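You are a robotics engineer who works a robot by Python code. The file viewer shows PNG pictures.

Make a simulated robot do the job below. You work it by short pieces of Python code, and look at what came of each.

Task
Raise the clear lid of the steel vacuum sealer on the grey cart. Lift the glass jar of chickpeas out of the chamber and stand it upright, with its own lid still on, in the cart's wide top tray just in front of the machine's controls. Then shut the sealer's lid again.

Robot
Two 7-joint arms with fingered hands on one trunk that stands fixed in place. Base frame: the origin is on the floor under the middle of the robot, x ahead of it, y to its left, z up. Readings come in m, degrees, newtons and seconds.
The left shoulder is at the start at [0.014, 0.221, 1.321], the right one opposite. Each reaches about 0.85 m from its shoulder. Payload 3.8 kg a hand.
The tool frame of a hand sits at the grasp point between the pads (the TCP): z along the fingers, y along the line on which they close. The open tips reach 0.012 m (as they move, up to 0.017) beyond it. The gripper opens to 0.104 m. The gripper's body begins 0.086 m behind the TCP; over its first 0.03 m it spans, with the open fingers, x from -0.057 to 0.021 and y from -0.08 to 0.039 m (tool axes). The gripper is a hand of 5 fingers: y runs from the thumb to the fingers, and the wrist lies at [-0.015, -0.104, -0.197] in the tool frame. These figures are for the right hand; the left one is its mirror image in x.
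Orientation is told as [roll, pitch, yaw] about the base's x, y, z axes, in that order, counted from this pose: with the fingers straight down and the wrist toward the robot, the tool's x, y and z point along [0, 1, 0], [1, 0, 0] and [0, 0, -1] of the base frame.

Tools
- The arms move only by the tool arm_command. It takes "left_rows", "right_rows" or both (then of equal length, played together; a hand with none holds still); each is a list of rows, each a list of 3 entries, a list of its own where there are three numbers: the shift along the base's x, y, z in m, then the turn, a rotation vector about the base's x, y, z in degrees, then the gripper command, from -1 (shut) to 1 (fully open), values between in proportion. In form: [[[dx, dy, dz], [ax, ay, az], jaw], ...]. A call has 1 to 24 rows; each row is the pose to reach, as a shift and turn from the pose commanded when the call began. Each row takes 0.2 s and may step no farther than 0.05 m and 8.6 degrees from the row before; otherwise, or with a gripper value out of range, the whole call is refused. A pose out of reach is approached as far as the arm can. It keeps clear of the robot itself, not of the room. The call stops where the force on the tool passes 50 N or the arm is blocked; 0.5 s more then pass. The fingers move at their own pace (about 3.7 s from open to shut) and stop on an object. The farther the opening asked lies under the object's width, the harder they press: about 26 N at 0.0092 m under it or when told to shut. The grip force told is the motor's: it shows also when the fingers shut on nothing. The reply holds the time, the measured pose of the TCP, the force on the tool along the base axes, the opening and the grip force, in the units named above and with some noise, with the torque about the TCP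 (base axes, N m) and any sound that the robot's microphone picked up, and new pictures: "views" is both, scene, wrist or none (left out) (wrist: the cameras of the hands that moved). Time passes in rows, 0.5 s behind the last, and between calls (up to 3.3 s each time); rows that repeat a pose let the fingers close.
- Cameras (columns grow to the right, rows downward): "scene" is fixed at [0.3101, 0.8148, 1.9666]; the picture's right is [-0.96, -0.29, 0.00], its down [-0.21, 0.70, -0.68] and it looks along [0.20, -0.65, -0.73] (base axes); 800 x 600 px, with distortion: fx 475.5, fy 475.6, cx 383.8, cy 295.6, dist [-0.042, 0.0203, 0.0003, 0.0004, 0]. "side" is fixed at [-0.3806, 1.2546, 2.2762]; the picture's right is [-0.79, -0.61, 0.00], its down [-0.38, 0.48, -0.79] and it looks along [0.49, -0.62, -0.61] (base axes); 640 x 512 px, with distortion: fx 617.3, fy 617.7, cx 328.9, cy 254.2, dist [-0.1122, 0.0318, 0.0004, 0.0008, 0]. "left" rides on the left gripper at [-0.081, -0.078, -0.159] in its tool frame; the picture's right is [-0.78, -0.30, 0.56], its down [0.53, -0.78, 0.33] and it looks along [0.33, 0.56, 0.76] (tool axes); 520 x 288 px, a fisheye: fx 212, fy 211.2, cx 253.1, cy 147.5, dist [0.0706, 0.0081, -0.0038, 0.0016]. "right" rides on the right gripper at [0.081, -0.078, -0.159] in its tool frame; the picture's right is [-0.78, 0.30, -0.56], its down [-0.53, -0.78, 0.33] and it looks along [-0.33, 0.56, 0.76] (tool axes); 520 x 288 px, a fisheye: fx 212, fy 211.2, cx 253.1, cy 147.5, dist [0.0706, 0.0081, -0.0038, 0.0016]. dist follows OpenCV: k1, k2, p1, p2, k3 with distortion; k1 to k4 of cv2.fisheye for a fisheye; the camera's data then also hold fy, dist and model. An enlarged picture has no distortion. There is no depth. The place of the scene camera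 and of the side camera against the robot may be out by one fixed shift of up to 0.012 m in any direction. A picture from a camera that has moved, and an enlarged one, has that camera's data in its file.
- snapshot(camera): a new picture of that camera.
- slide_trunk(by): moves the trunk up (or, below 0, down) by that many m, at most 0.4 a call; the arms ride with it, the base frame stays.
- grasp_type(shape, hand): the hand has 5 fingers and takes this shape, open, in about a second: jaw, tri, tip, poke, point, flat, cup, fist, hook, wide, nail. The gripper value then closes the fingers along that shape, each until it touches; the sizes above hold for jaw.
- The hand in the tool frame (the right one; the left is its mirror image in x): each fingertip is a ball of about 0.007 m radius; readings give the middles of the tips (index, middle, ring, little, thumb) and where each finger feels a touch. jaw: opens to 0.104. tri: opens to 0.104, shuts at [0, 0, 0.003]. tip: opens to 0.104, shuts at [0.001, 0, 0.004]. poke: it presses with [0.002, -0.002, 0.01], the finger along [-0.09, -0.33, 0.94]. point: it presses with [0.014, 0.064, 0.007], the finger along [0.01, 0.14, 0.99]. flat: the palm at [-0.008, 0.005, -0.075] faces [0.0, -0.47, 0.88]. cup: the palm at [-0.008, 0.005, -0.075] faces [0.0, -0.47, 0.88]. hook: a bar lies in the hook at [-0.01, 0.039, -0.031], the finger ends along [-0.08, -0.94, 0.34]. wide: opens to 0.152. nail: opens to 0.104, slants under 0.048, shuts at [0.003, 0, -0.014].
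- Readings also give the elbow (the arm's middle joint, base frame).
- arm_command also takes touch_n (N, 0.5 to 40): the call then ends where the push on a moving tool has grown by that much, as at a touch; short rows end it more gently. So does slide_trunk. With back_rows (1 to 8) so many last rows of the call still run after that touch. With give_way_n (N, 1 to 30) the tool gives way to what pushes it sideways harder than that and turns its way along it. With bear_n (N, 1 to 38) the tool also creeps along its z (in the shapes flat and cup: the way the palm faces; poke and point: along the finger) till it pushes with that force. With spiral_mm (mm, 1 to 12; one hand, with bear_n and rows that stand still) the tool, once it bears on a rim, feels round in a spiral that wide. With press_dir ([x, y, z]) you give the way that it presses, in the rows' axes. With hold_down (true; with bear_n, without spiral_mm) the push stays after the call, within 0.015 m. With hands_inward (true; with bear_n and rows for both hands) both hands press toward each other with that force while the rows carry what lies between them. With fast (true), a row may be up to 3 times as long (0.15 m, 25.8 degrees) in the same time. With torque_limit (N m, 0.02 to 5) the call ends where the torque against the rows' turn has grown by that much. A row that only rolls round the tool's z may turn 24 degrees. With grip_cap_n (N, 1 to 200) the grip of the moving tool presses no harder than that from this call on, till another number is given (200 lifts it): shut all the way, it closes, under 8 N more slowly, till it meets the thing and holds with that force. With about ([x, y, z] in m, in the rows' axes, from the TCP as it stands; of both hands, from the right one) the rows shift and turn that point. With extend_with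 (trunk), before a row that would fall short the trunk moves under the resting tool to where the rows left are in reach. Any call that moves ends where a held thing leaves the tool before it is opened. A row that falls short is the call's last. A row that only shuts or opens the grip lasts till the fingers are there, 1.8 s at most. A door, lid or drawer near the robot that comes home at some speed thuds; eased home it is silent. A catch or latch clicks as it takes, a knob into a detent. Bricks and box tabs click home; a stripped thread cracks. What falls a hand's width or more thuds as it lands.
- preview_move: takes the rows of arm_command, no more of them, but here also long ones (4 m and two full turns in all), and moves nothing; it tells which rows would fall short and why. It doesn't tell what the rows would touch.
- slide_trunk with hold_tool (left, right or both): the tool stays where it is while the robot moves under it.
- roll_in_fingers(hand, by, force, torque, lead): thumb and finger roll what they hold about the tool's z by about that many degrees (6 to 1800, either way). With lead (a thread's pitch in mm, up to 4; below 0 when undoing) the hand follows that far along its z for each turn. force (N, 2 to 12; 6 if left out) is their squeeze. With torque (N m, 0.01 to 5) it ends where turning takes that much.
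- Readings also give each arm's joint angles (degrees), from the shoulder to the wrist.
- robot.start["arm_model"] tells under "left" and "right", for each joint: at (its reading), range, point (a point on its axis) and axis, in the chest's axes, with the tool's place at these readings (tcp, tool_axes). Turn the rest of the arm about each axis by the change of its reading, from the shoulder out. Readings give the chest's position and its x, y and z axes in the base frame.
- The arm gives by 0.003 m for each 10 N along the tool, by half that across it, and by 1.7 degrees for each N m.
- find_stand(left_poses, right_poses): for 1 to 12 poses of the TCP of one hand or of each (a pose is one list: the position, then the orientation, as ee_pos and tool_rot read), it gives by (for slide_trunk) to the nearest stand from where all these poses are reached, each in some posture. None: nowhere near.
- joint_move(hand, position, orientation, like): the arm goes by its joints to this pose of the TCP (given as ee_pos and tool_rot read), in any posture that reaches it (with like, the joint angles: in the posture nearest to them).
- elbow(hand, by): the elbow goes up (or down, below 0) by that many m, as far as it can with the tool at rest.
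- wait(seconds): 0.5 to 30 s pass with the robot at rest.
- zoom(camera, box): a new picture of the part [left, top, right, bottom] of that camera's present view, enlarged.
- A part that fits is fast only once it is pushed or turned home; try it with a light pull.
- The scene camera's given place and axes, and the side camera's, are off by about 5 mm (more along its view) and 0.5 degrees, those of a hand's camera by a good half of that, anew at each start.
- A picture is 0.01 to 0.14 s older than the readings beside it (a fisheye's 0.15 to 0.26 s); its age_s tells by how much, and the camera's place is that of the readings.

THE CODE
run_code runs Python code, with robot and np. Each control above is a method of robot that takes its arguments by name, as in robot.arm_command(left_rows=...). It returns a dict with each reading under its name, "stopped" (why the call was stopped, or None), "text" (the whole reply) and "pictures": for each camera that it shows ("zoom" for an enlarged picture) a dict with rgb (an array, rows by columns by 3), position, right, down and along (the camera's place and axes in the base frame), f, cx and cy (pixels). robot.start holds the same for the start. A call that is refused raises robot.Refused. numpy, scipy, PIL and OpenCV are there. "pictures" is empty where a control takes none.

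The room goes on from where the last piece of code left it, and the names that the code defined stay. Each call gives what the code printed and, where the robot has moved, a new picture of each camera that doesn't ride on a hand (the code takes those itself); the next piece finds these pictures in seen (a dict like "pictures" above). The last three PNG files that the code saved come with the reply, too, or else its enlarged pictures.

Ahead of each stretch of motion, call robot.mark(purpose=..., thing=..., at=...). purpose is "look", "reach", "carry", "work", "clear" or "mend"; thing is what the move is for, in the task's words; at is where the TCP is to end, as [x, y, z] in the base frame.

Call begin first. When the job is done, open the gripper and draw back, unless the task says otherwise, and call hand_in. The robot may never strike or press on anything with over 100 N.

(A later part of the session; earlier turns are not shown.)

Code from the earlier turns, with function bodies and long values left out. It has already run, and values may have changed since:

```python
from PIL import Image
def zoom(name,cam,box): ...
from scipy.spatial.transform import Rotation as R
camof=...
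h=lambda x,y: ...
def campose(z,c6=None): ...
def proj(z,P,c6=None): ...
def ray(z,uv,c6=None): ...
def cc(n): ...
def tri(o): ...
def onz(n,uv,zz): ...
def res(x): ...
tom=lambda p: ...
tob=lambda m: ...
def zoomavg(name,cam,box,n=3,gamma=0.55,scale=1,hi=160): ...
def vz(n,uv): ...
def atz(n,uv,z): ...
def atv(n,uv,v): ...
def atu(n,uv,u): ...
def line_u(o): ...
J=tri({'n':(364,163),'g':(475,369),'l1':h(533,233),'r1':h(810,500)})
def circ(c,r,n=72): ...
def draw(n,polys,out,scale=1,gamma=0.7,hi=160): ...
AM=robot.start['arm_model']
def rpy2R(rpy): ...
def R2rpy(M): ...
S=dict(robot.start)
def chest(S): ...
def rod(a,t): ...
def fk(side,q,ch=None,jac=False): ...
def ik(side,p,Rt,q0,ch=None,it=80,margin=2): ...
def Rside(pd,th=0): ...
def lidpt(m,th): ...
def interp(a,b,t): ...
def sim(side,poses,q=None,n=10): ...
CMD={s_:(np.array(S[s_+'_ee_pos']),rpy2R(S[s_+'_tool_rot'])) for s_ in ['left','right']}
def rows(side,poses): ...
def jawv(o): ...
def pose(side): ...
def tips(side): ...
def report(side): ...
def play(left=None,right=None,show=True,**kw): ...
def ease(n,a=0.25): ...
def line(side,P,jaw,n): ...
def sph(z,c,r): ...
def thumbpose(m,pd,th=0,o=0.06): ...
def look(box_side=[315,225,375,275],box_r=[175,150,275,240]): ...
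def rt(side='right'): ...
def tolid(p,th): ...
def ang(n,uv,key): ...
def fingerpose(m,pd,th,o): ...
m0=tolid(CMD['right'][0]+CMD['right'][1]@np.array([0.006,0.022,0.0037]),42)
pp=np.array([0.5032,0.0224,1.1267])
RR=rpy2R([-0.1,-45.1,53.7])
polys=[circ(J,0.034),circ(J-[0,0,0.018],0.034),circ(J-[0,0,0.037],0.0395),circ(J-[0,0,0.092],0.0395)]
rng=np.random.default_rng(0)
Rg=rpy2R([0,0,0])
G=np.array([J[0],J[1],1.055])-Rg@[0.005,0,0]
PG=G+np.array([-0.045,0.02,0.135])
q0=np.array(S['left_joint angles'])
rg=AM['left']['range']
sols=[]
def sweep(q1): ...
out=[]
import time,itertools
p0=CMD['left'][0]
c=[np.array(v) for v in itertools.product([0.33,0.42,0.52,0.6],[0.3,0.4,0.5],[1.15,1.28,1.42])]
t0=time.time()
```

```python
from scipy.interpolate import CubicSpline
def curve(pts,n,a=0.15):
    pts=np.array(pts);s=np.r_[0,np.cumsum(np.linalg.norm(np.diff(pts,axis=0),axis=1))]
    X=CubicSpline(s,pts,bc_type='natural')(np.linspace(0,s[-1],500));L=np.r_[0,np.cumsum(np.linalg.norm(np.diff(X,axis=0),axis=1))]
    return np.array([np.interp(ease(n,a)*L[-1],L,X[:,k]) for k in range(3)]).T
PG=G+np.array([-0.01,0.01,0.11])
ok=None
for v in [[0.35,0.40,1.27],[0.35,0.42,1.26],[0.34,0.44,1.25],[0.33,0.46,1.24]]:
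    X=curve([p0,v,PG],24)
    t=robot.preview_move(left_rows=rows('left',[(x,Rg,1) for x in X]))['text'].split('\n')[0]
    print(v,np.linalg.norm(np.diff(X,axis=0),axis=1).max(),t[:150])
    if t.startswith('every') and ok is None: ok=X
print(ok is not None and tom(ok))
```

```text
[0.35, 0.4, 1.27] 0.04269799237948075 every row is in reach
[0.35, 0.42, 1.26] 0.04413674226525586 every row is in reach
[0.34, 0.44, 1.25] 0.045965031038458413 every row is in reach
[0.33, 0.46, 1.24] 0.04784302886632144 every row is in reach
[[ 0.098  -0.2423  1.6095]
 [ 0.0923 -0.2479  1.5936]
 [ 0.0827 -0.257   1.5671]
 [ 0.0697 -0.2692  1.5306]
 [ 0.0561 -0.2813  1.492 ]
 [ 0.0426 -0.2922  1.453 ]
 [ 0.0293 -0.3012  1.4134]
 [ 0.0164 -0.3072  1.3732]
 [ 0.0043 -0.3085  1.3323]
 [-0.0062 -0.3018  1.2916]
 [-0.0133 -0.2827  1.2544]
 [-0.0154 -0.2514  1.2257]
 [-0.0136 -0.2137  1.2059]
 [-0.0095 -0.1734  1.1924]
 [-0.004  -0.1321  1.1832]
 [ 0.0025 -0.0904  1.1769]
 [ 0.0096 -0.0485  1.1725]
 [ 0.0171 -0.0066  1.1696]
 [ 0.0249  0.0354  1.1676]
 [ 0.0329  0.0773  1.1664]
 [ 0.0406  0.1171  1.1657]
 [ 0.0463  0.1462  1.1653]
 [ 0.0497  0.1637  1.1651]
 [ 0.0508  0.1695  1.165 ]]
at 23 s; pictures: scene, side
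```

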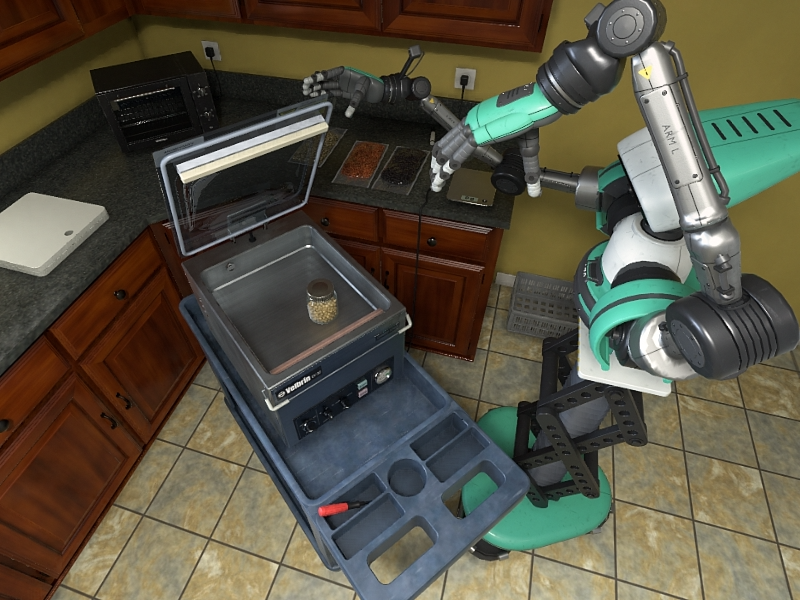

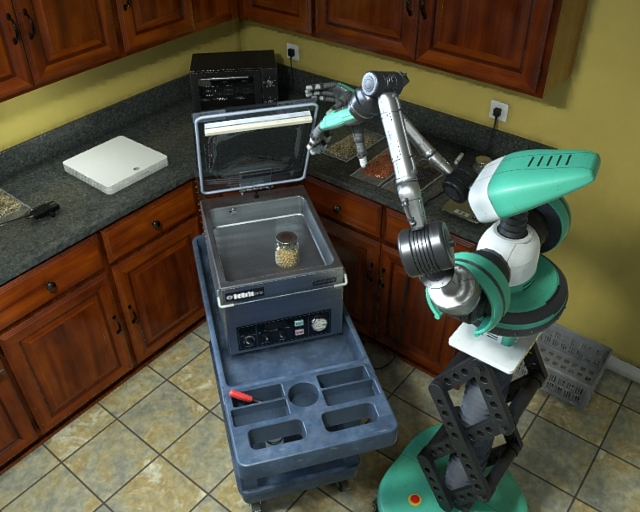

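```python
X=curve([p0,[0.35,0.42,1.26],PG],24)
robot.mark(purpose='reach',thing="glass jar of chickpeas",at=G.tolist())
r=play(left=[(x,Rg,1) for x in X],show=False,views='wrist');rt('left')
print(S['right_ee_pos'],S['right_contact_force'])
Image.fromarray(r['pictures']['left']['rgb']).resize((1040,576),Image.LANCZOS).save('w.png')
z=zoomavg('l5','left',[190,90,370,280],n=1);camof['l5']=None
draw('l5',polys+[sph(z,t,0.007) for t in tips('left')],'l5.png',2,hi=220)
```

```text
left t 28.2 stopped None tcp_m [0.0488 0.1708 1.1648] rot [-0.1, 0.0, 0.0] F_m [ 0.2964 -0.4026  0.    ] open 0.1037 grip 0.0
 tips_m [[0.0185, 0.2211, 1.1615], [0.0053, 0.2118, 1.1612], [-0.0089, 0.2037, 1.1643], [-0.0195, 0.1913, 1.1833], [0.084, 0.123, 1.163]]
time: 28.2
left_ee_pos: [0.6881, 0.0771, 1.1648]
left_tool_rot: [-0.1, 0.0, 0.0]
left_contact_force: [-0.5, 0.0, 0.0]
left_ft_torque: [0.0, -0.01, -0.02]
left_opening: 0.1037
left_finger_force: 0.0
left_shape: jaw
left_fingertips: [[-0.0054, 0.0585, 0.0033], [0.0107, 0.0588, 0.0036], [0.027, 0.0607, 0.0005], [0.0429, 0.057, -0.0186], [0.0, -0.0594, 0.0018]]
left_joint angles: [75.6, 6.7, -45.4, 51.6, 30.8, -78.4, 29.4]
left_elbow: [0.3003, 0.2357, 1.2632]
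left joints allow a turn about the tool's z of: [50.0, -40.0]
chest position: [-0.0258, -0.0003, 1.3218]
[0.7063, -0.1101, 1.5067] [0.7, -0.7, 0.2]
at 28 s; pictures: scene, side, w.png, l5.png
```

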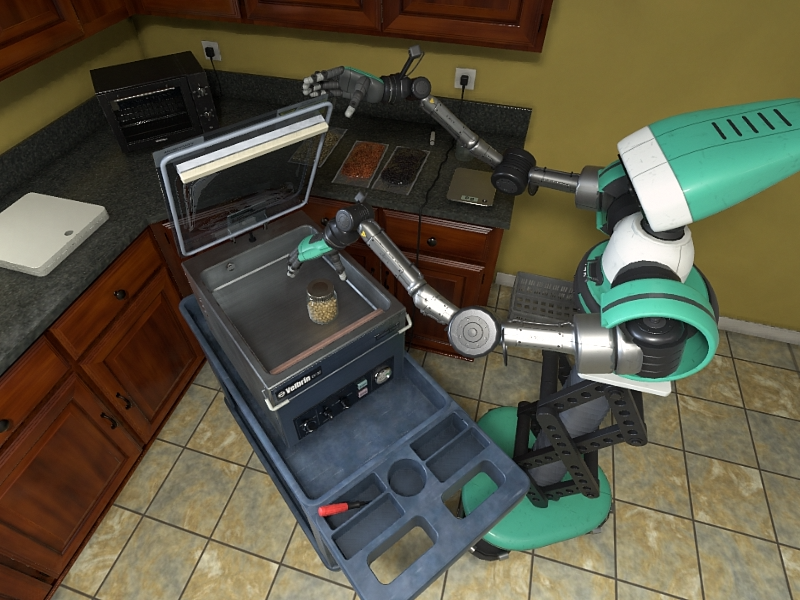

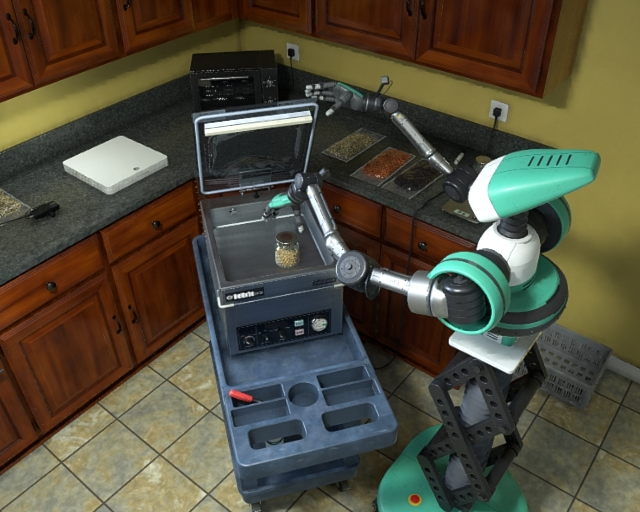

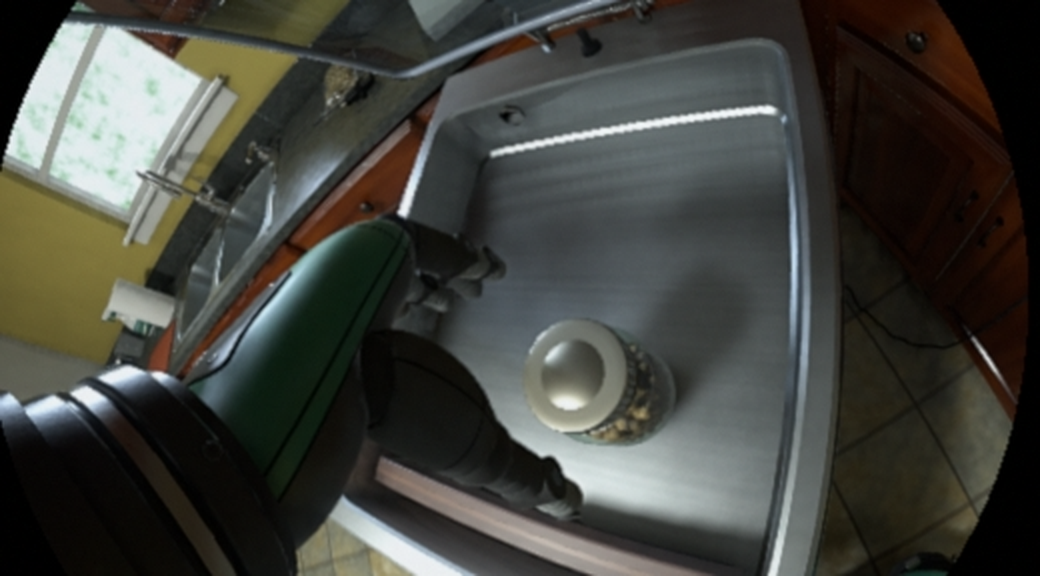

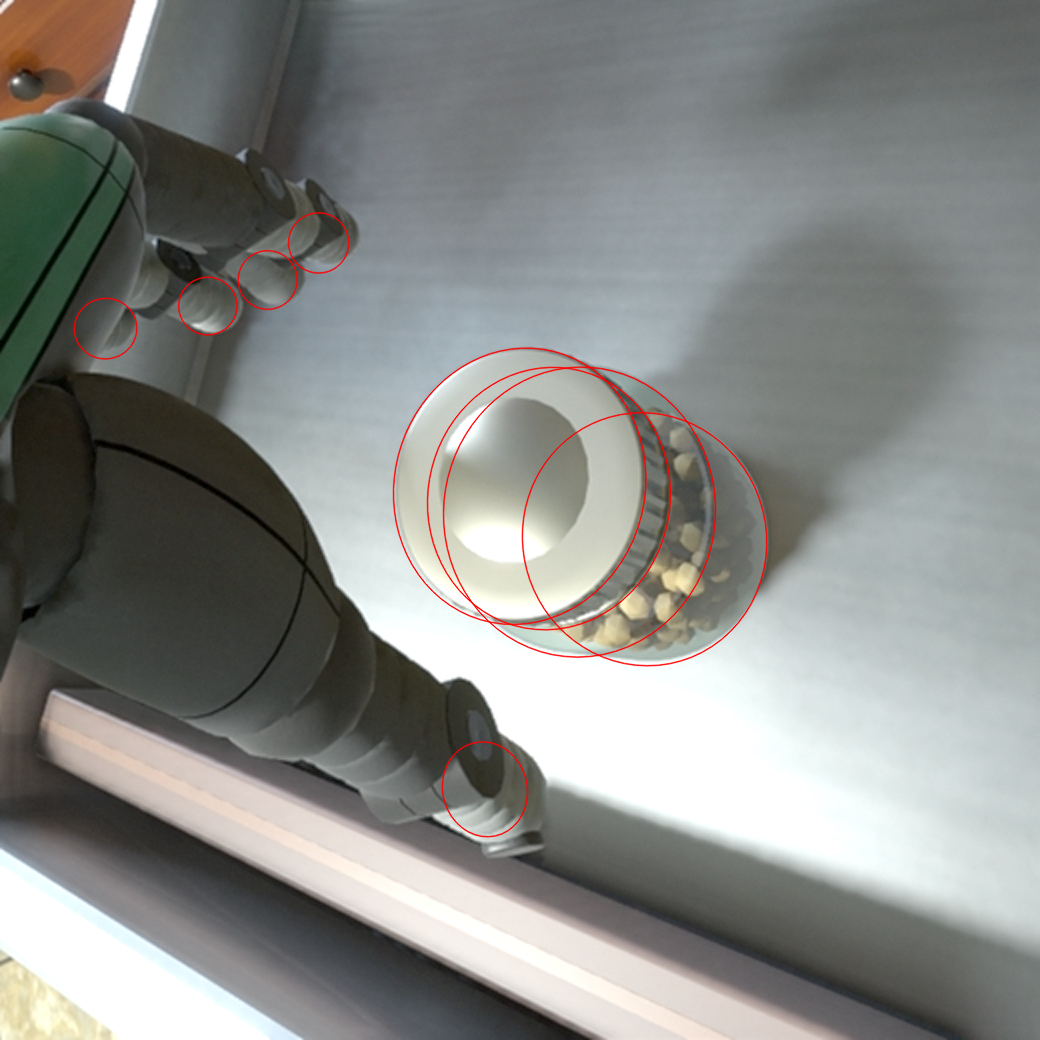

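```python
G=np.array([J[0],J[1]-0.0045,1.059])
P=[]
for t in ease(8):
    s_=min(1,t/0.35);s_=s_*s_*(3-2*s_)
    P.append((np.r_[PG[:2]+(G[:2]-PG[:2])*s_,PG[2]+(G[2]-PG[2])*t],Rg,1))
P.append((G,Rg,jawv(0.06)))
robot.mark(purpose='reach',thing="glass jar of chickpeas",at=G.tolist())
r=play(left=P,show=False,grip_cap_n=22);rt('left')
z=zoomavg('l5','left',[170,90,350,280],n=1,scale=2,hi=220,gamma=0.7);camof['l5']=None
zoomavg('s','scene',[275,240,375,335],n=1,hi=220,gamma=0.7);draw('s',polys[::3],'s.png',hi=220)
```

```text
left t 31.6 stopped None tcp_m [0.0514 0.1824 1.0593] rot [-0.1, -0.3, 0.0] F_m [0.123  0.3389 2.3   ] open 0.0829 grip 22.4
 tips_m [[0.0314, 0.2193, 1.0544], [0.0161, 0.2094, 1.0558], [0.0062, 0.1983, 1.0595], [-0.0032, 0.1876, 1.0708], [0.077, 0.149, 1.0533]]
time: 31.6
left_ee_pos: [0.6959, 0.0681, 1.0593]
left_tool_rot: [-0.1, -0.3, 0.0]
left_contact_force: [0.2, -0.3, 2.3]
left_ft_torque: [0.03, -0.2, 0.0]
left_opening: 0.0829
left_finger_force: 22.4
left_shape: jaw
left_fingertips: [[-0.0057, 0.0415, 0.0051], [0.0125, 0.0426, 0.0037], [0.027, 0.0396, 0.0], [0.0409, 0.0366, -0.0114], [-0.0007, -0.0421, 0.0058]]
left_touch: [[-0.0048, 0.0365, 0.0043], [0.0099, 0.0389, 0.0039], [0.0263, 0.0348, 0.0002], -, [0.0005, -0.0356, 0.0004]]
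left_joint angles: [68.2, 3.8, -47.3, 44.4, 26.6, -65.9, 30.7]
left_elbow: [0.2903, 0.2201, 1.2256]
left joints allow a turn about the tool's z of: [40.0, -30.0]
chest position: [-0.026, -0.0005, 1.3219]
at 32 s; pictures: scene, side, l5.png, s.png
```

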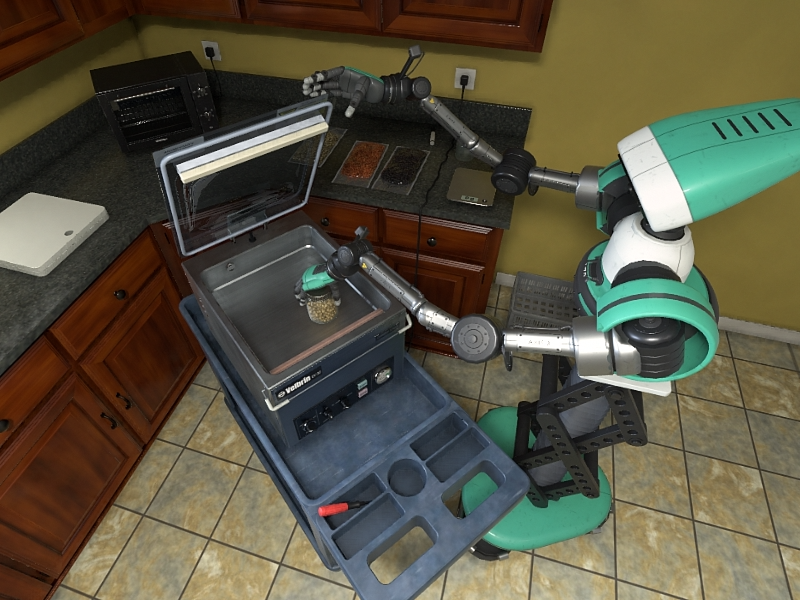

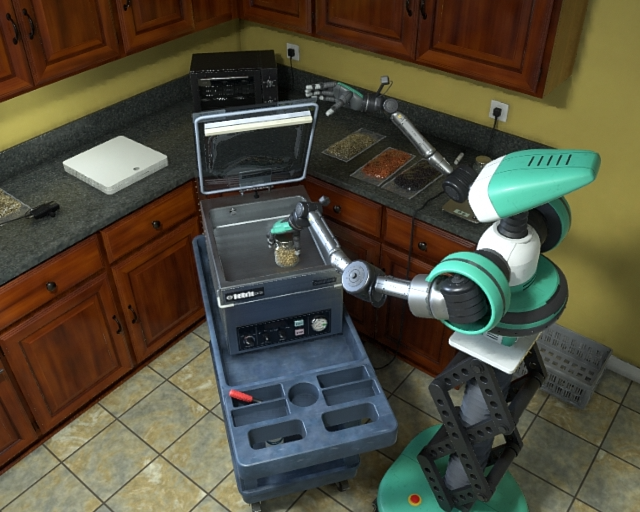

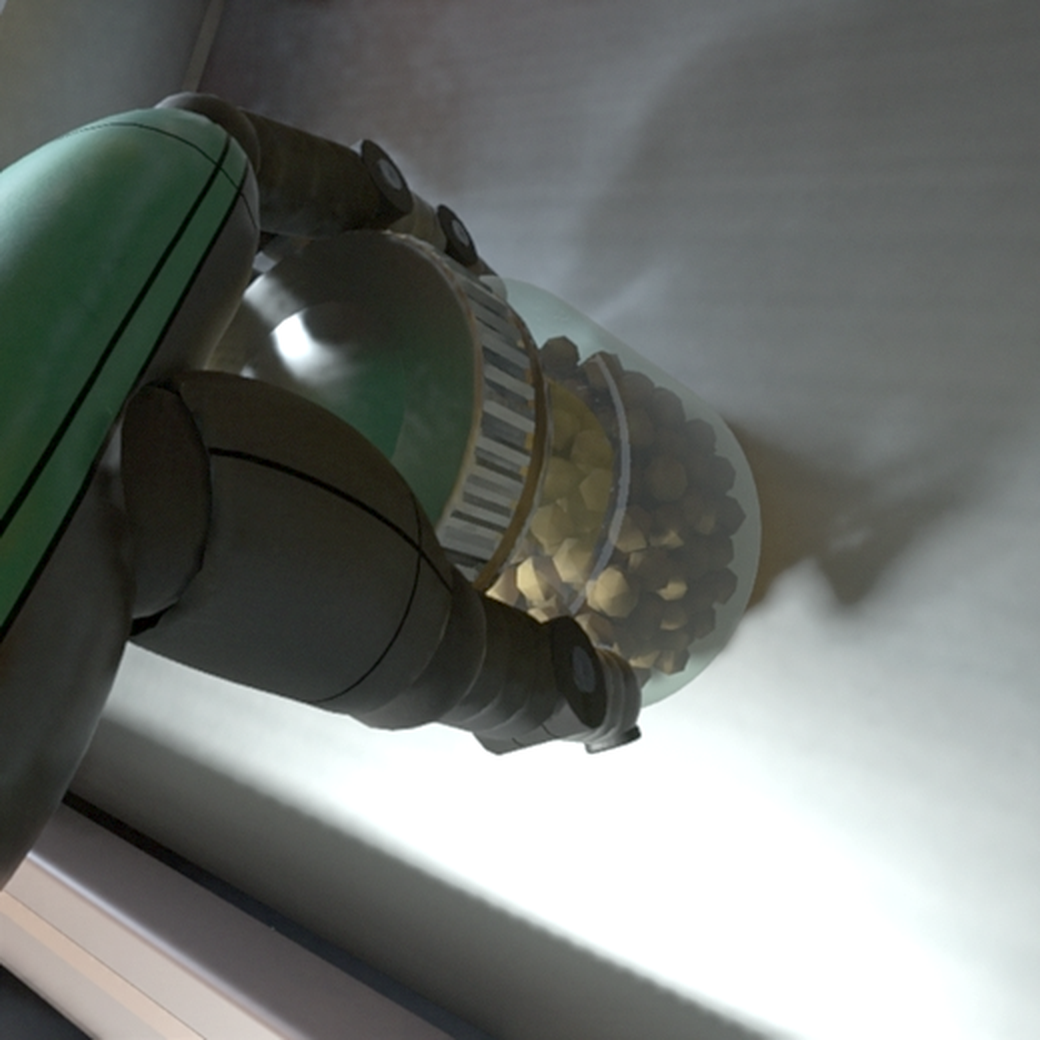

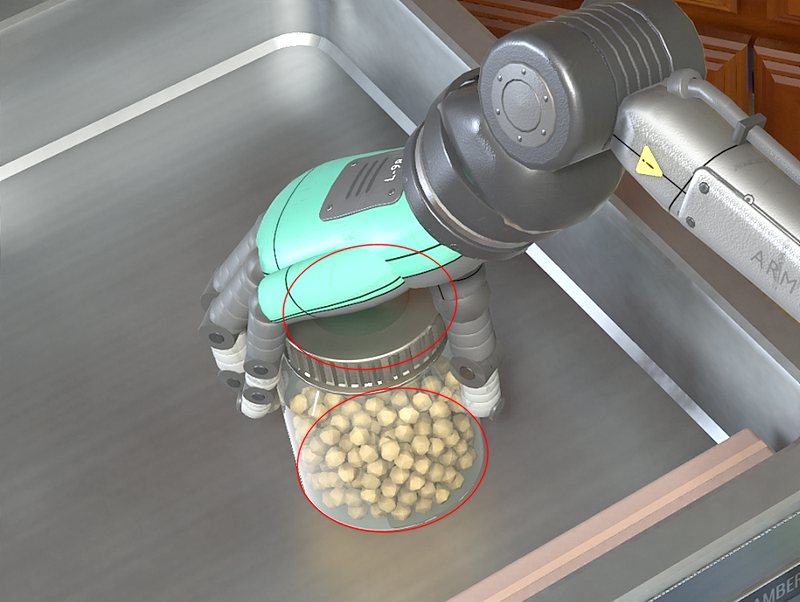

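```python
from scipy.ndimage import gaussian_filter1d
def rounded(pts,n,sig=0.02,a=0.2):
    pts=np.array(pts);s=np.r_[0,np.cumsum(np.linalg.norm(np.diff(pts,axis=0),axis=1))];ss=np.linspace(0,s[-1],600)
    X=np.array([np.interp(ss,s,pts[:,k]) for k in range(3)]).T
    Xe=np.vstack([2*X[0]-X[:0:-1],X,2*X[-1]-X[-2::-1]])
    X=gaussian_filter1d(Xe,sig/(ss[1]),axis=0)[599:1199]
    L=np.r_[0,np.cumsum(np.linalg.norm(np.diff(X,axis=0),axis=1))]
    return np.array([np.interp(ease(n,a)*L[-1],L,X[:,k]) for k in range(3)]).T
jm=tom(J);off=np.array([0.0045,0,0])
X=rounded([[jm[0],jm[1],1.059],[jm[0],jm[1],1.175],[0.0,-0.098,1.175],[0.0,-0.093,0.865]],24,sig=0.03)
e=ease(24,0.2);yw=22*np.clip((e-0.1)/0.55,0,1)
P=[(tob(x)-rpy2R([0,0,y])@off,rpy2R([0,0,y]),jawv(0.06)) for x,y in zip(X,yw)]
print(np.c_[X,yw])
t=robot.preview_move(left_rows=rows('left',P))['text'];print(t)
assert t.startswith('every')
assert all(x[2]-0.05>1.105 for x in X if -0.05<x[1]<0.135)
Rp=rpy2R([0,0,22])
robot.mark(purpose='carry',thing="glass jar of chickpeas",at=(tob([0,-0.092,0.835])-Rp@off).tolist())
r=play(left=P,show=False);rt('left')
z=zoomavg('l6','left',[170,90,350,280],n=1,scale=2,hi=220,gamma=0.7);camof['l6']=None
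zoomavg('s','scene',[290,340,450,490],n=1,hi=220,gamma=0.7);zoomavg('s2','side',[230,280,370,400],n=1,hi=220,gamma=0.7)
```

```text
[[ 0.0489  0.1805  1.0626  0.    ]
 [ 0.0489  0.1805  1.0736  0.    ]
 [ 0.0489  0.1805  1.0918  0.    ]
 [ 0.0489  0.1802  1.1172  0.    ]
 [ 0.0482  0.1764  1.1495  1.4167]
 [ 0.0439  0.1521  1.1717  3.5   ]
 [ 0.0379  0.1179  1.1748  5.5833]
 [ 0.0319  0.0835  1.175   7.6667]
 [ 0.0258  0.0491  1.175   9.75  ]
 [ 0.0198  0.0147  1.175  11.8333]
 [ 0.0137 -0.0197  1.175  13.9167]
 [ 0.0077 -0.0541  1.174  16.    ]
 [ 0.0021 -0.086   1.163  18.0833]
 [ 0.0002 -0.0963  1.1305 20.1667]
 [ 0.     -0.0967  1.0956 22.    ]
 [ 0.     -0.0962  1.0606 22.    ]
 [ 0.     -0.0956  1.0257 22.    ]
 [ 0.     -0.095   0.9908 22.    ]
 [ 0.     -0.0945  0.9558 22.    ]
 [ 0.     -0.0939  0.9232 22.    ]
 [ 0.     -0.0935  0.8978 22.    ]
 [ 0.     -0.0932  0.8796 22.    ]
 [ 0.     -0.0931  0.8686 22.    ]
 [ 0.     -0.093   0.865  22.    ]]
every row is in reach
left fingertips at the last pose, as now bent (base frame): [[0.547, 0.279, 0.86], [0.542, 0.297, 0.861], [0.533, 0.311, 0.865], [0.525, 0.322, 0.876], [0.467, 0.254, 0.859]]
left t 37.1 stopped None tcp_m [ 0.0028 -0.0892  0.8632] rot [0.2, 0.1, 22.0] F_m [-0.4832 -0.3557 -3.3   ] open 0.0808 grip 22.0
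 tips_m [[-0.0272, -0.0634, 0.8588], [-0.0383, -0.0769, 0.8585], [-0.0438, -0.0925, 0.8621], [-0.0538, -0.1042, 0.8739], [0.0403, -0.1124, 0.8579]]
time: 37.1
left_ee_pos: [0.506, 0.2683, 0.8632]
left_tool_rot: [0.2, 0.1, 22.0]
left_contact_force: [0.0, 0.6, -3.3]
left_ft_torque: [0.01, 0.01, -0.04]
left_opening: 0.0808
left_finger_force: 22.0
left_shape: jaw
left_fingertips: [[-0.0062, 0.0391, 0.0043], [0.0111, 0.0414, 0.0047], [0.0273, 0.0379, 0.0011], [0.0425, 0.0403, -0.0106], [0.0001, -0.0441, 0.0054]]
left_touch: [[-0.0048, 0.0349, 0.0053], [0.0092, 0.0369, 0.0041], [0.0262, 0.033, 0.0013], -, [0.0015, -0.0376, -0.0002]]
left_joint angles: [22.4, 41.9, -42.0, 93.6, 12.5, -65.1, 63.8]
left_elbow: [0.1195, 0.402, 1.1143]
left joints allow a turn about the tool's z of: [130.0, -120.0]
chest position: [-0.0255, -0.0001, 1.3216]
at 37 s; pictures: scene, side, l6.png, s.png, s2.png
```

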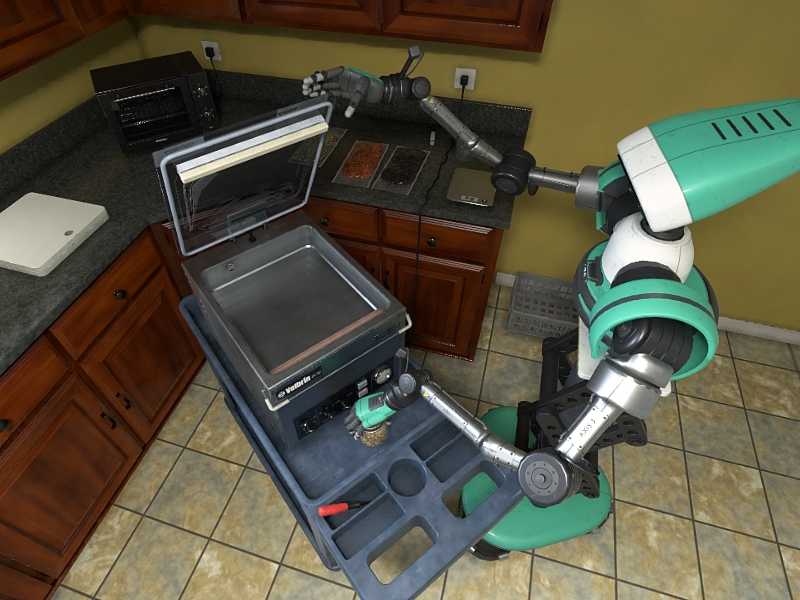

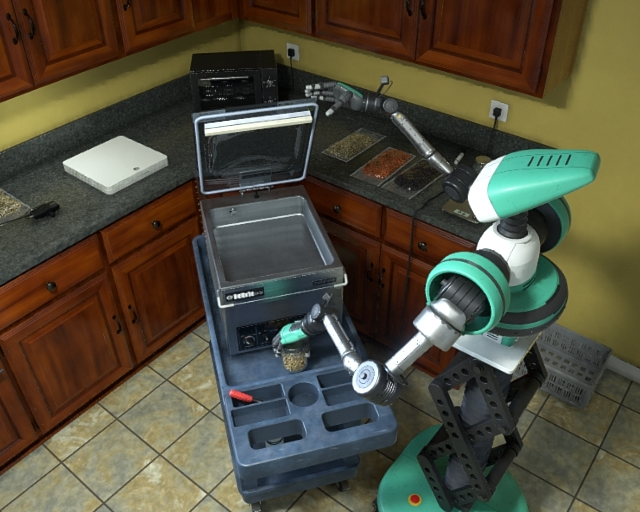

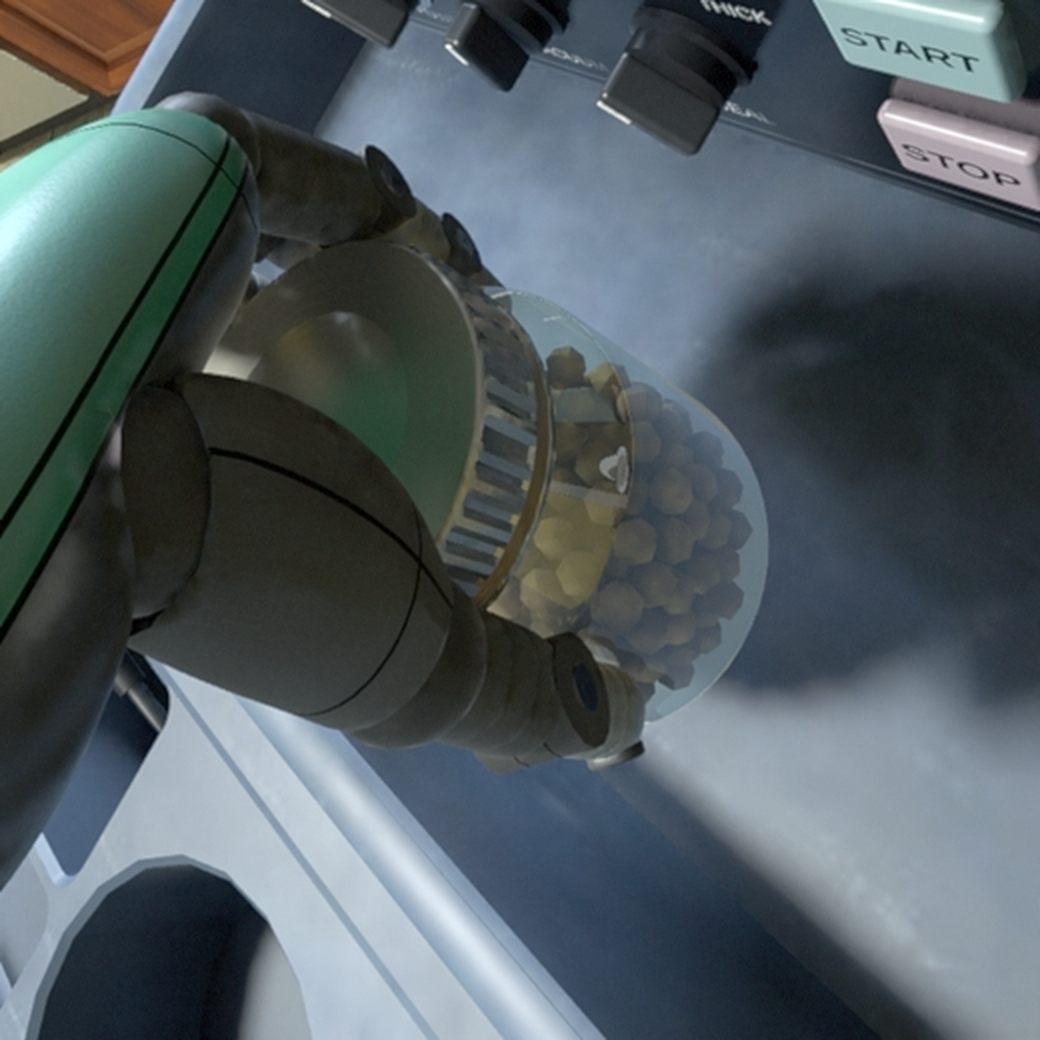

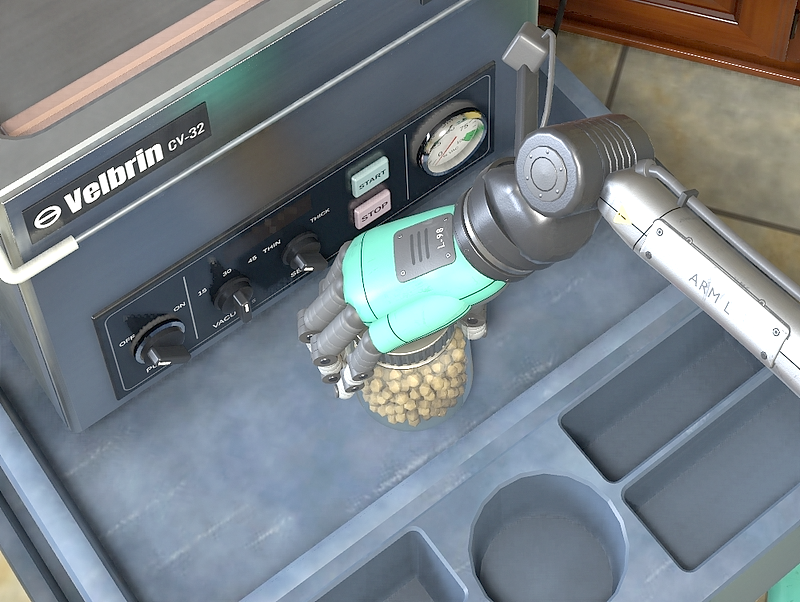

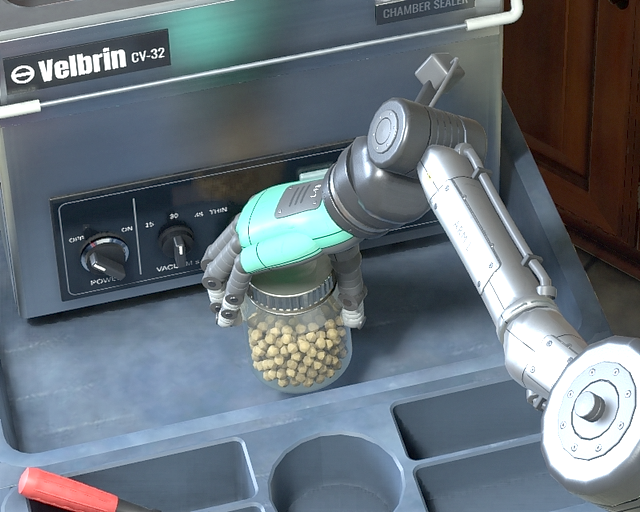

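```python
p,Rt=CMD['left']
dz=np.cumsum([0.004]*4+[0.0025]*16)
robot.mark(purpose='carry',thing="glass jar of chickpeas",at=(p-[0,0,0.03]).tolist())
r=play(left=[(p-[0,0,d],Rt,jawv(0.06)) for d in dz],touch_n=3.5,show=False);rt('left')
z=zoomavg('l7','left',[170,90,350,280],n=1,scale=2,hi=220,gamma=0.7);camof['l7']=None
zoomavg('s','scene',[330,390,420,470],n=1,hi=220,gamma=0.7)
```

```text
left t 40.1 stopped stopped in row 13 (left hand): the force on the tool changed by as much as was asked; the commanded pose now lies on the row's line, as far along as the tool got tcp_m [-0.     -0.0895  0.8338] rot [0.0, 0.0, 22.0] F_m [ 0.0593 -0.0805 -2.1   ] open 0.0824 grip 21.6
 tips_m [[-0.0301, -0.0637, 0.8295], [-0.0413, -0.0759, 0.8297], [-0.0479, -0.0932, 0.8332], [-0.0558, -0.1044, 0.8458], [0.0366, -0.1115, 0.8288]]
time: 40.1
left_ee_pos: [0.5074, 0.2708, 0.8338]
left_tool_rot: [0.0, 0.0, 22.0]
left_contact_force: [-0.1, 0.0, -2.1]
left_ft_torque: [0.02, -0.03, 0.0]
left_opening: 0.0824
left_finger_force: 21.6
left_shape: jaw
left_fingertips: [[-0.0062, 0.0391, 0.0043], [0.01, 0.0423, 0.0041], [0.0282, 0.0388, 0.0006], [0.0419, 0.0397, -0.012], [-0.0005, -0.0427, 0.005]]
left_touch: [[-0.0051, 0.0357, 0.0051], [0.009, 0.0383, 0.0051], [0.026, 0.0336, 0.0005], -, [-0.0018, -0.0289, -0.0469]]
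left_joint angles: [22.3, 40.0, -44.0, 88.4, 10.3, -60.9, 65.2]
left_elbow: [0.1216, 0.391, 1.1087]
left joints allow a turn about the tool's z of: [120.0, -110.0]
chest position: [-0.0265, 0.0008, 1.321]
stopped in row 13 (left hand): the force on the tool changed by as much as was asked; the commanded pose now lies on the row's line, as far along as the tool got
at 40 s; pictures: scene, side, l7.png, s.png
```

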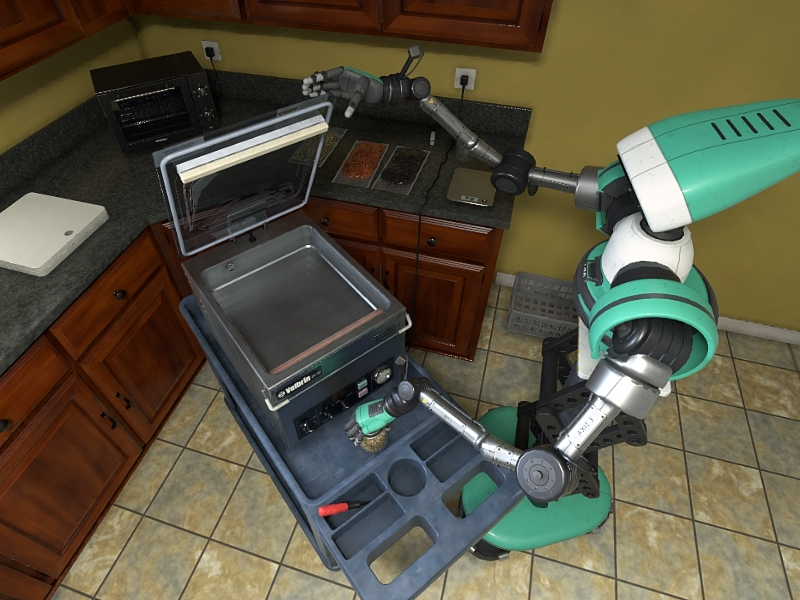

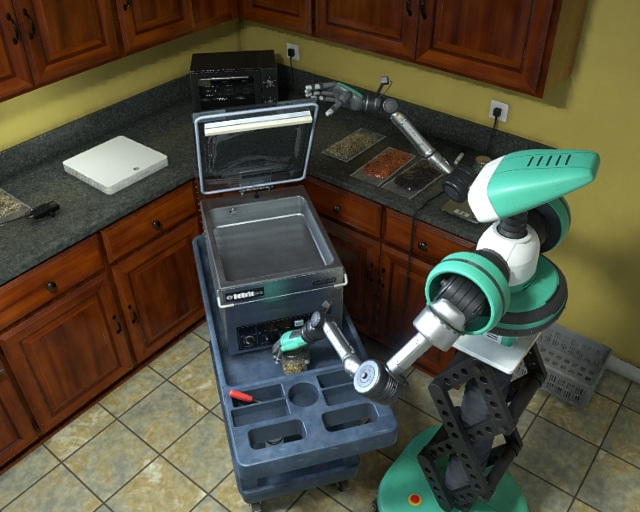

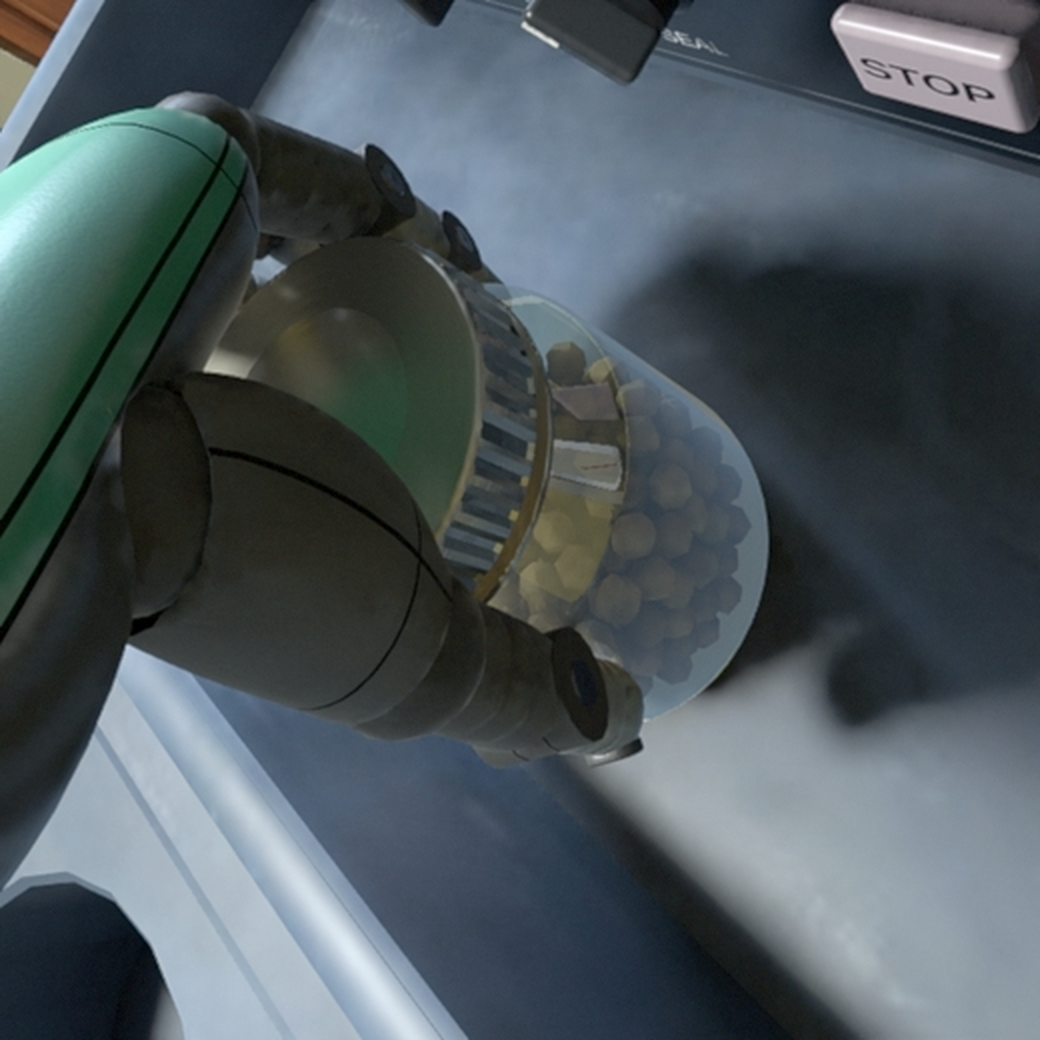

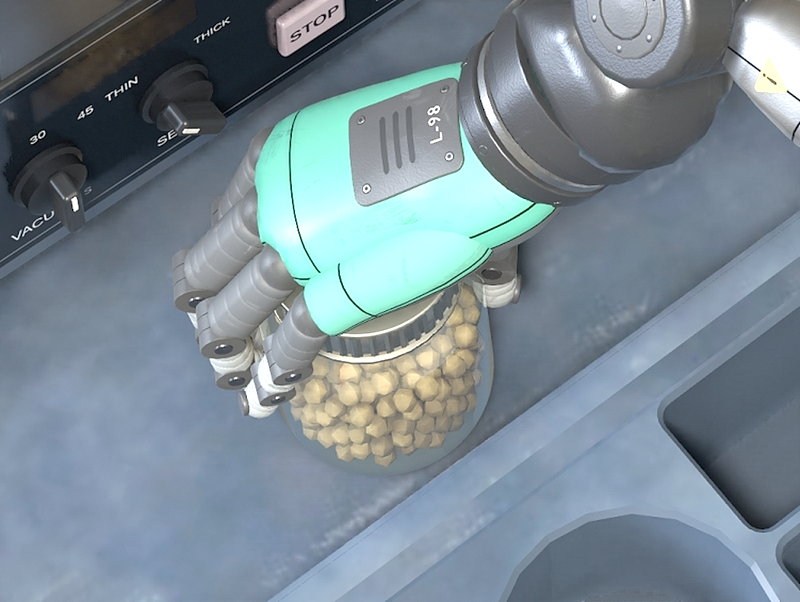

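```python
p,Rt=CMD['left'];m=tom(p)-[0,0,0.001]
end=[-0.03,-0.20,1.04]
X=rounded([m,m+[0,0,0.11],end],11,sig=0.02,a=0.3)
P=[(tob(m),Rt,jawv(0.06)),(tob(m),Rt,1)]+[(tob(x),Rt,1) for x in X]
t=robot.preview_move(left_rows=rows('left',P))['text'];assert t.startswith('every'),t
robot.mark(purpose='clear',thing="glass jar of chickpeas",at=tob(end).tolist())
r=play(left=P,show=False);rt('left')
z=zoomavg('l7','left',[230,80,400,230],n=1,scale=2,hi=220,gamma=0.7);camof['l7']=None
zoomavg('s','scene',[330,390,420,470],n=1,hi=220,gamma=0.7)
zoomavg('s2','side',[230,280,370,400],n=1,hi=220,gamma=0.7)
print(tolid(tips('right'),69))
```

```text
left t 44.3 stopped None tcp_m [-0.0271 -0.1993  1.0393] rot [0.1, -0.1, 22.0] F_m [ 0.2035  0.3982 -0.1   ] open 0.0984 grip 0.0
 tips_m [[-0.071, -0.1646, 1.0355], [-0.0831, -0.1777, 1.0352], [-0.0921, -0.1918, 1.0393], [-0.0992, -0.2056, 1.0586], [0.0233, -0.2299, 1.0362]]
time: 44.3
left_ee_pos: [0.4351, 0.3577, 1.0393]
left_tool_rot: [0.1, -0.1, 22.0]
left_contact_force: [0.2, -0.4, -0.1]
left_ft_torque: [0.0, 0.01, -0.01]
left_opening: 0.0984
left_finger_force: 0.0
left_shape: jaw
left_fingertips: [[-0.0065, 0.0555, 0.0039], [0.011, 0.0589, 0.0042], [0.0277, 0.0592, 0.0002], [0.0432, 0.0581, -0.0191], [-0.0004, -0.059, 0.003]]
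left_joint angles: [11.0, 78.9, -21.0, 123.3, 41.8, -69.6, 65.5]
left_elbow: [0.0535, 0.5024, 1.2594]
left joints allow a turn about the tool's z of: [220.0, -110.0]
chest position: [-0.0259, 0.0001, 1.3209]
[[0.1686 0.0458 1.1218]
 [0.1669 0.0631 1.1227]
 [0.1712 0.0809 1.1253]
 [0.1898 0.0949 1.1281]
 [0.2047 0.0519 1.0104]]
at 44 s; pictures: scene, side, l7.png, s.png, s2.png
```

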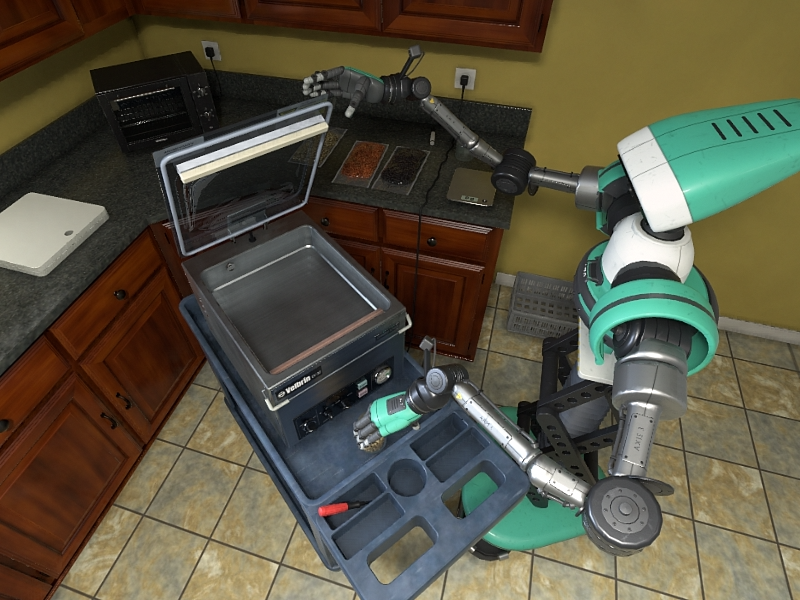

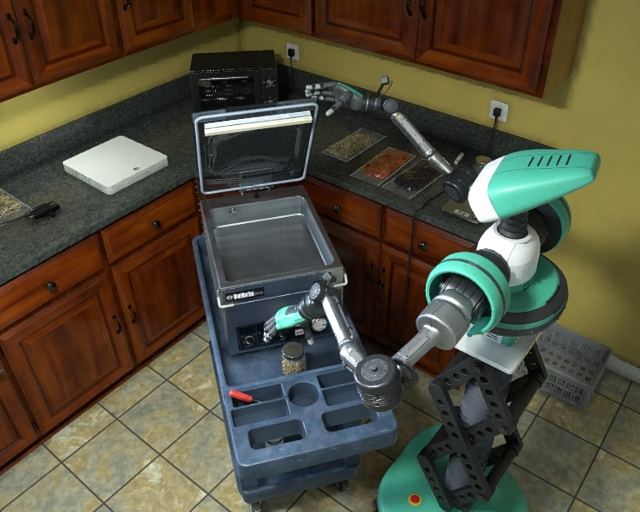

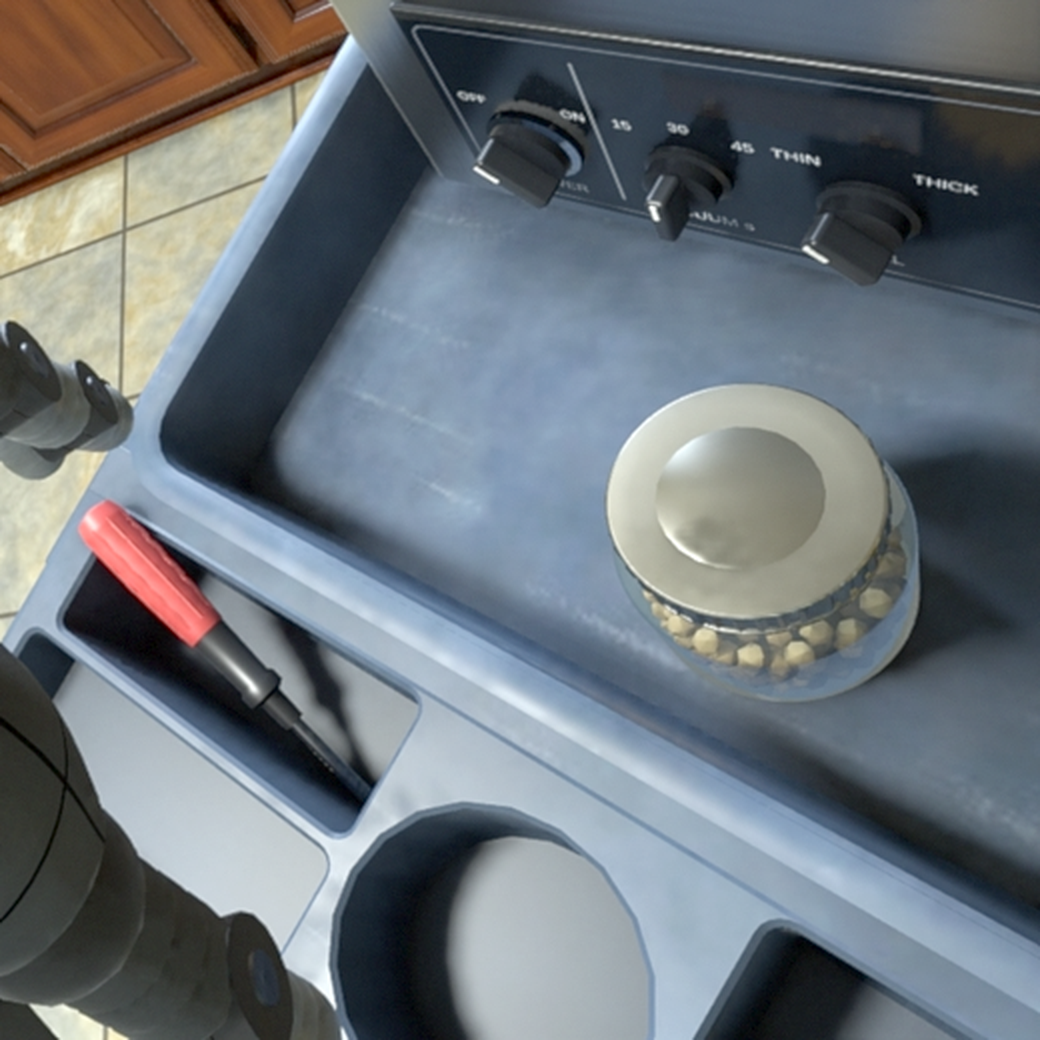

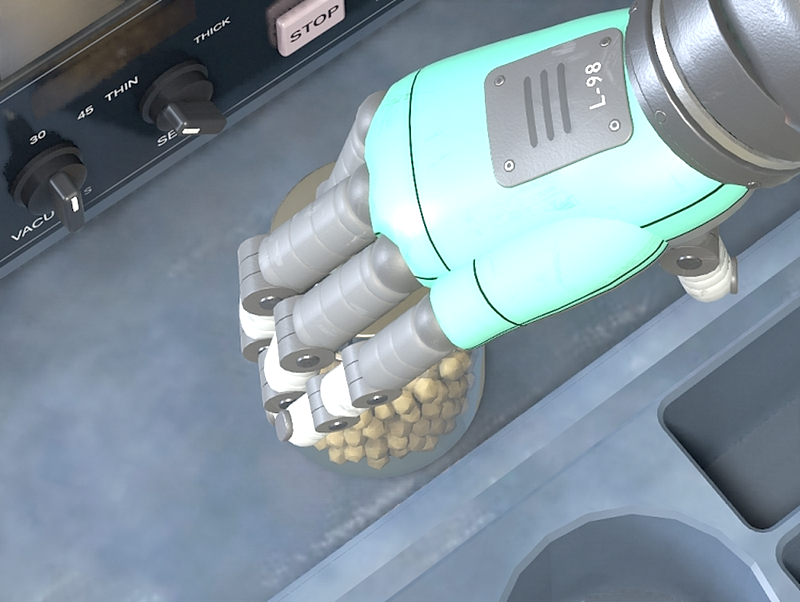

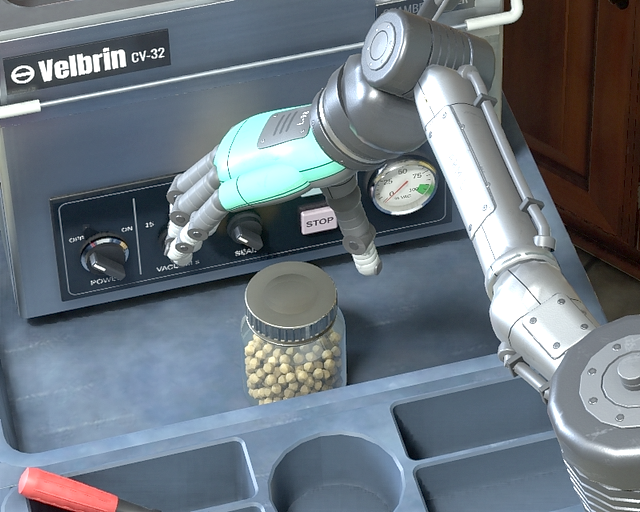

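```python
st=np.array([0.8,1.6,1.8,1.6,1.6,2.0,2.7,3.3,3.6,3.7,3.7,3.7,3.7,3.7,3.7,3.7,3.6,3.4,3.1,2.7,2.2,1.7,1.2,0.7])
ths=69-np.cumsum(st)*(69-4.5)/st.sum()
def closepose(th):
    s_=np.clip((58-th)/48,0,1);s_=s_*s_*(3-2*s_)
    return fingerpose([m0[0],m0[1],m0[2]+(1.114-m0[2])*s_],17+19*s_,th,0.104)
P=[closepose(t) for t in ths]
t=robot.preview_move(right_rows=rows('right',P))['text'];print(t);assert t.startswith('every')
robot.mark(purpose='work',thing="clear lid of the vacuum sealer",at=closepose(0)[0].tolist())
r=play(right=P,show=False);rt()
look([300,205,380,295],[150,100,330,240])
```

```text
every row is in reach
right fingertips at the last pose, as now bent (base frame): [[0.518, 0.052, 1.148], [0.533, 0.044, 1.148], [0.545, 0.032, 1.15], [0.548, 0.009, 1.157], [0.475, -0.004, 1.055]]
right t 49.5 stopped None tcp_m [0.2055 0.0523 1.1037] rot [7.6, -53.7, 47.9] F_m [ 0.5425  0.2752 -0.7   ] open 0.1013 grip 0.1
 tips_m [[0.1677, 0.0493, 1.1497], [0.1672, 0.0665, 1.1475], [0.1703, 0.0845, 1.1499], [0.1869, 0.0993, 1.1574], [0.2394, 0.048, 1.0547]]
time: 49.5
right_ee_pos: [0.4997, 0.0212, 1.1037]
right_tool_rot: [7.6, -53.7, 47.9]
right_contact_force: [-0.1, -0.6, -0.7]
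right_ft_torque: [-0.02, 0.02, 0.0]
right_opening: 0.1013
right_finger_force: 0.1
right_shape: jaw
right_fingertips: [[0.0063, 0.0592, 0.0037], [-0.011, 0.0587, 0.0045], [-0.0288, 0.0599, -0.0003], [-0.0428, 0.057, -0.0189], [0.0006, -0.0597, 0.0016]]
right_joint angles: [40.9, 46.3, -62.6, 107.1, -142.1, -2.8, -157.7]
right_elbow: [0.1675, -0.4141, 1.1592]
right joints allow a turn about the tool's z of: [40.0, -80.0]
chest position: [-0.0259, 0.0002, 1.3209]
heard: thud
at 50 s; pictures: scene, side, s2.png, r6.png
```

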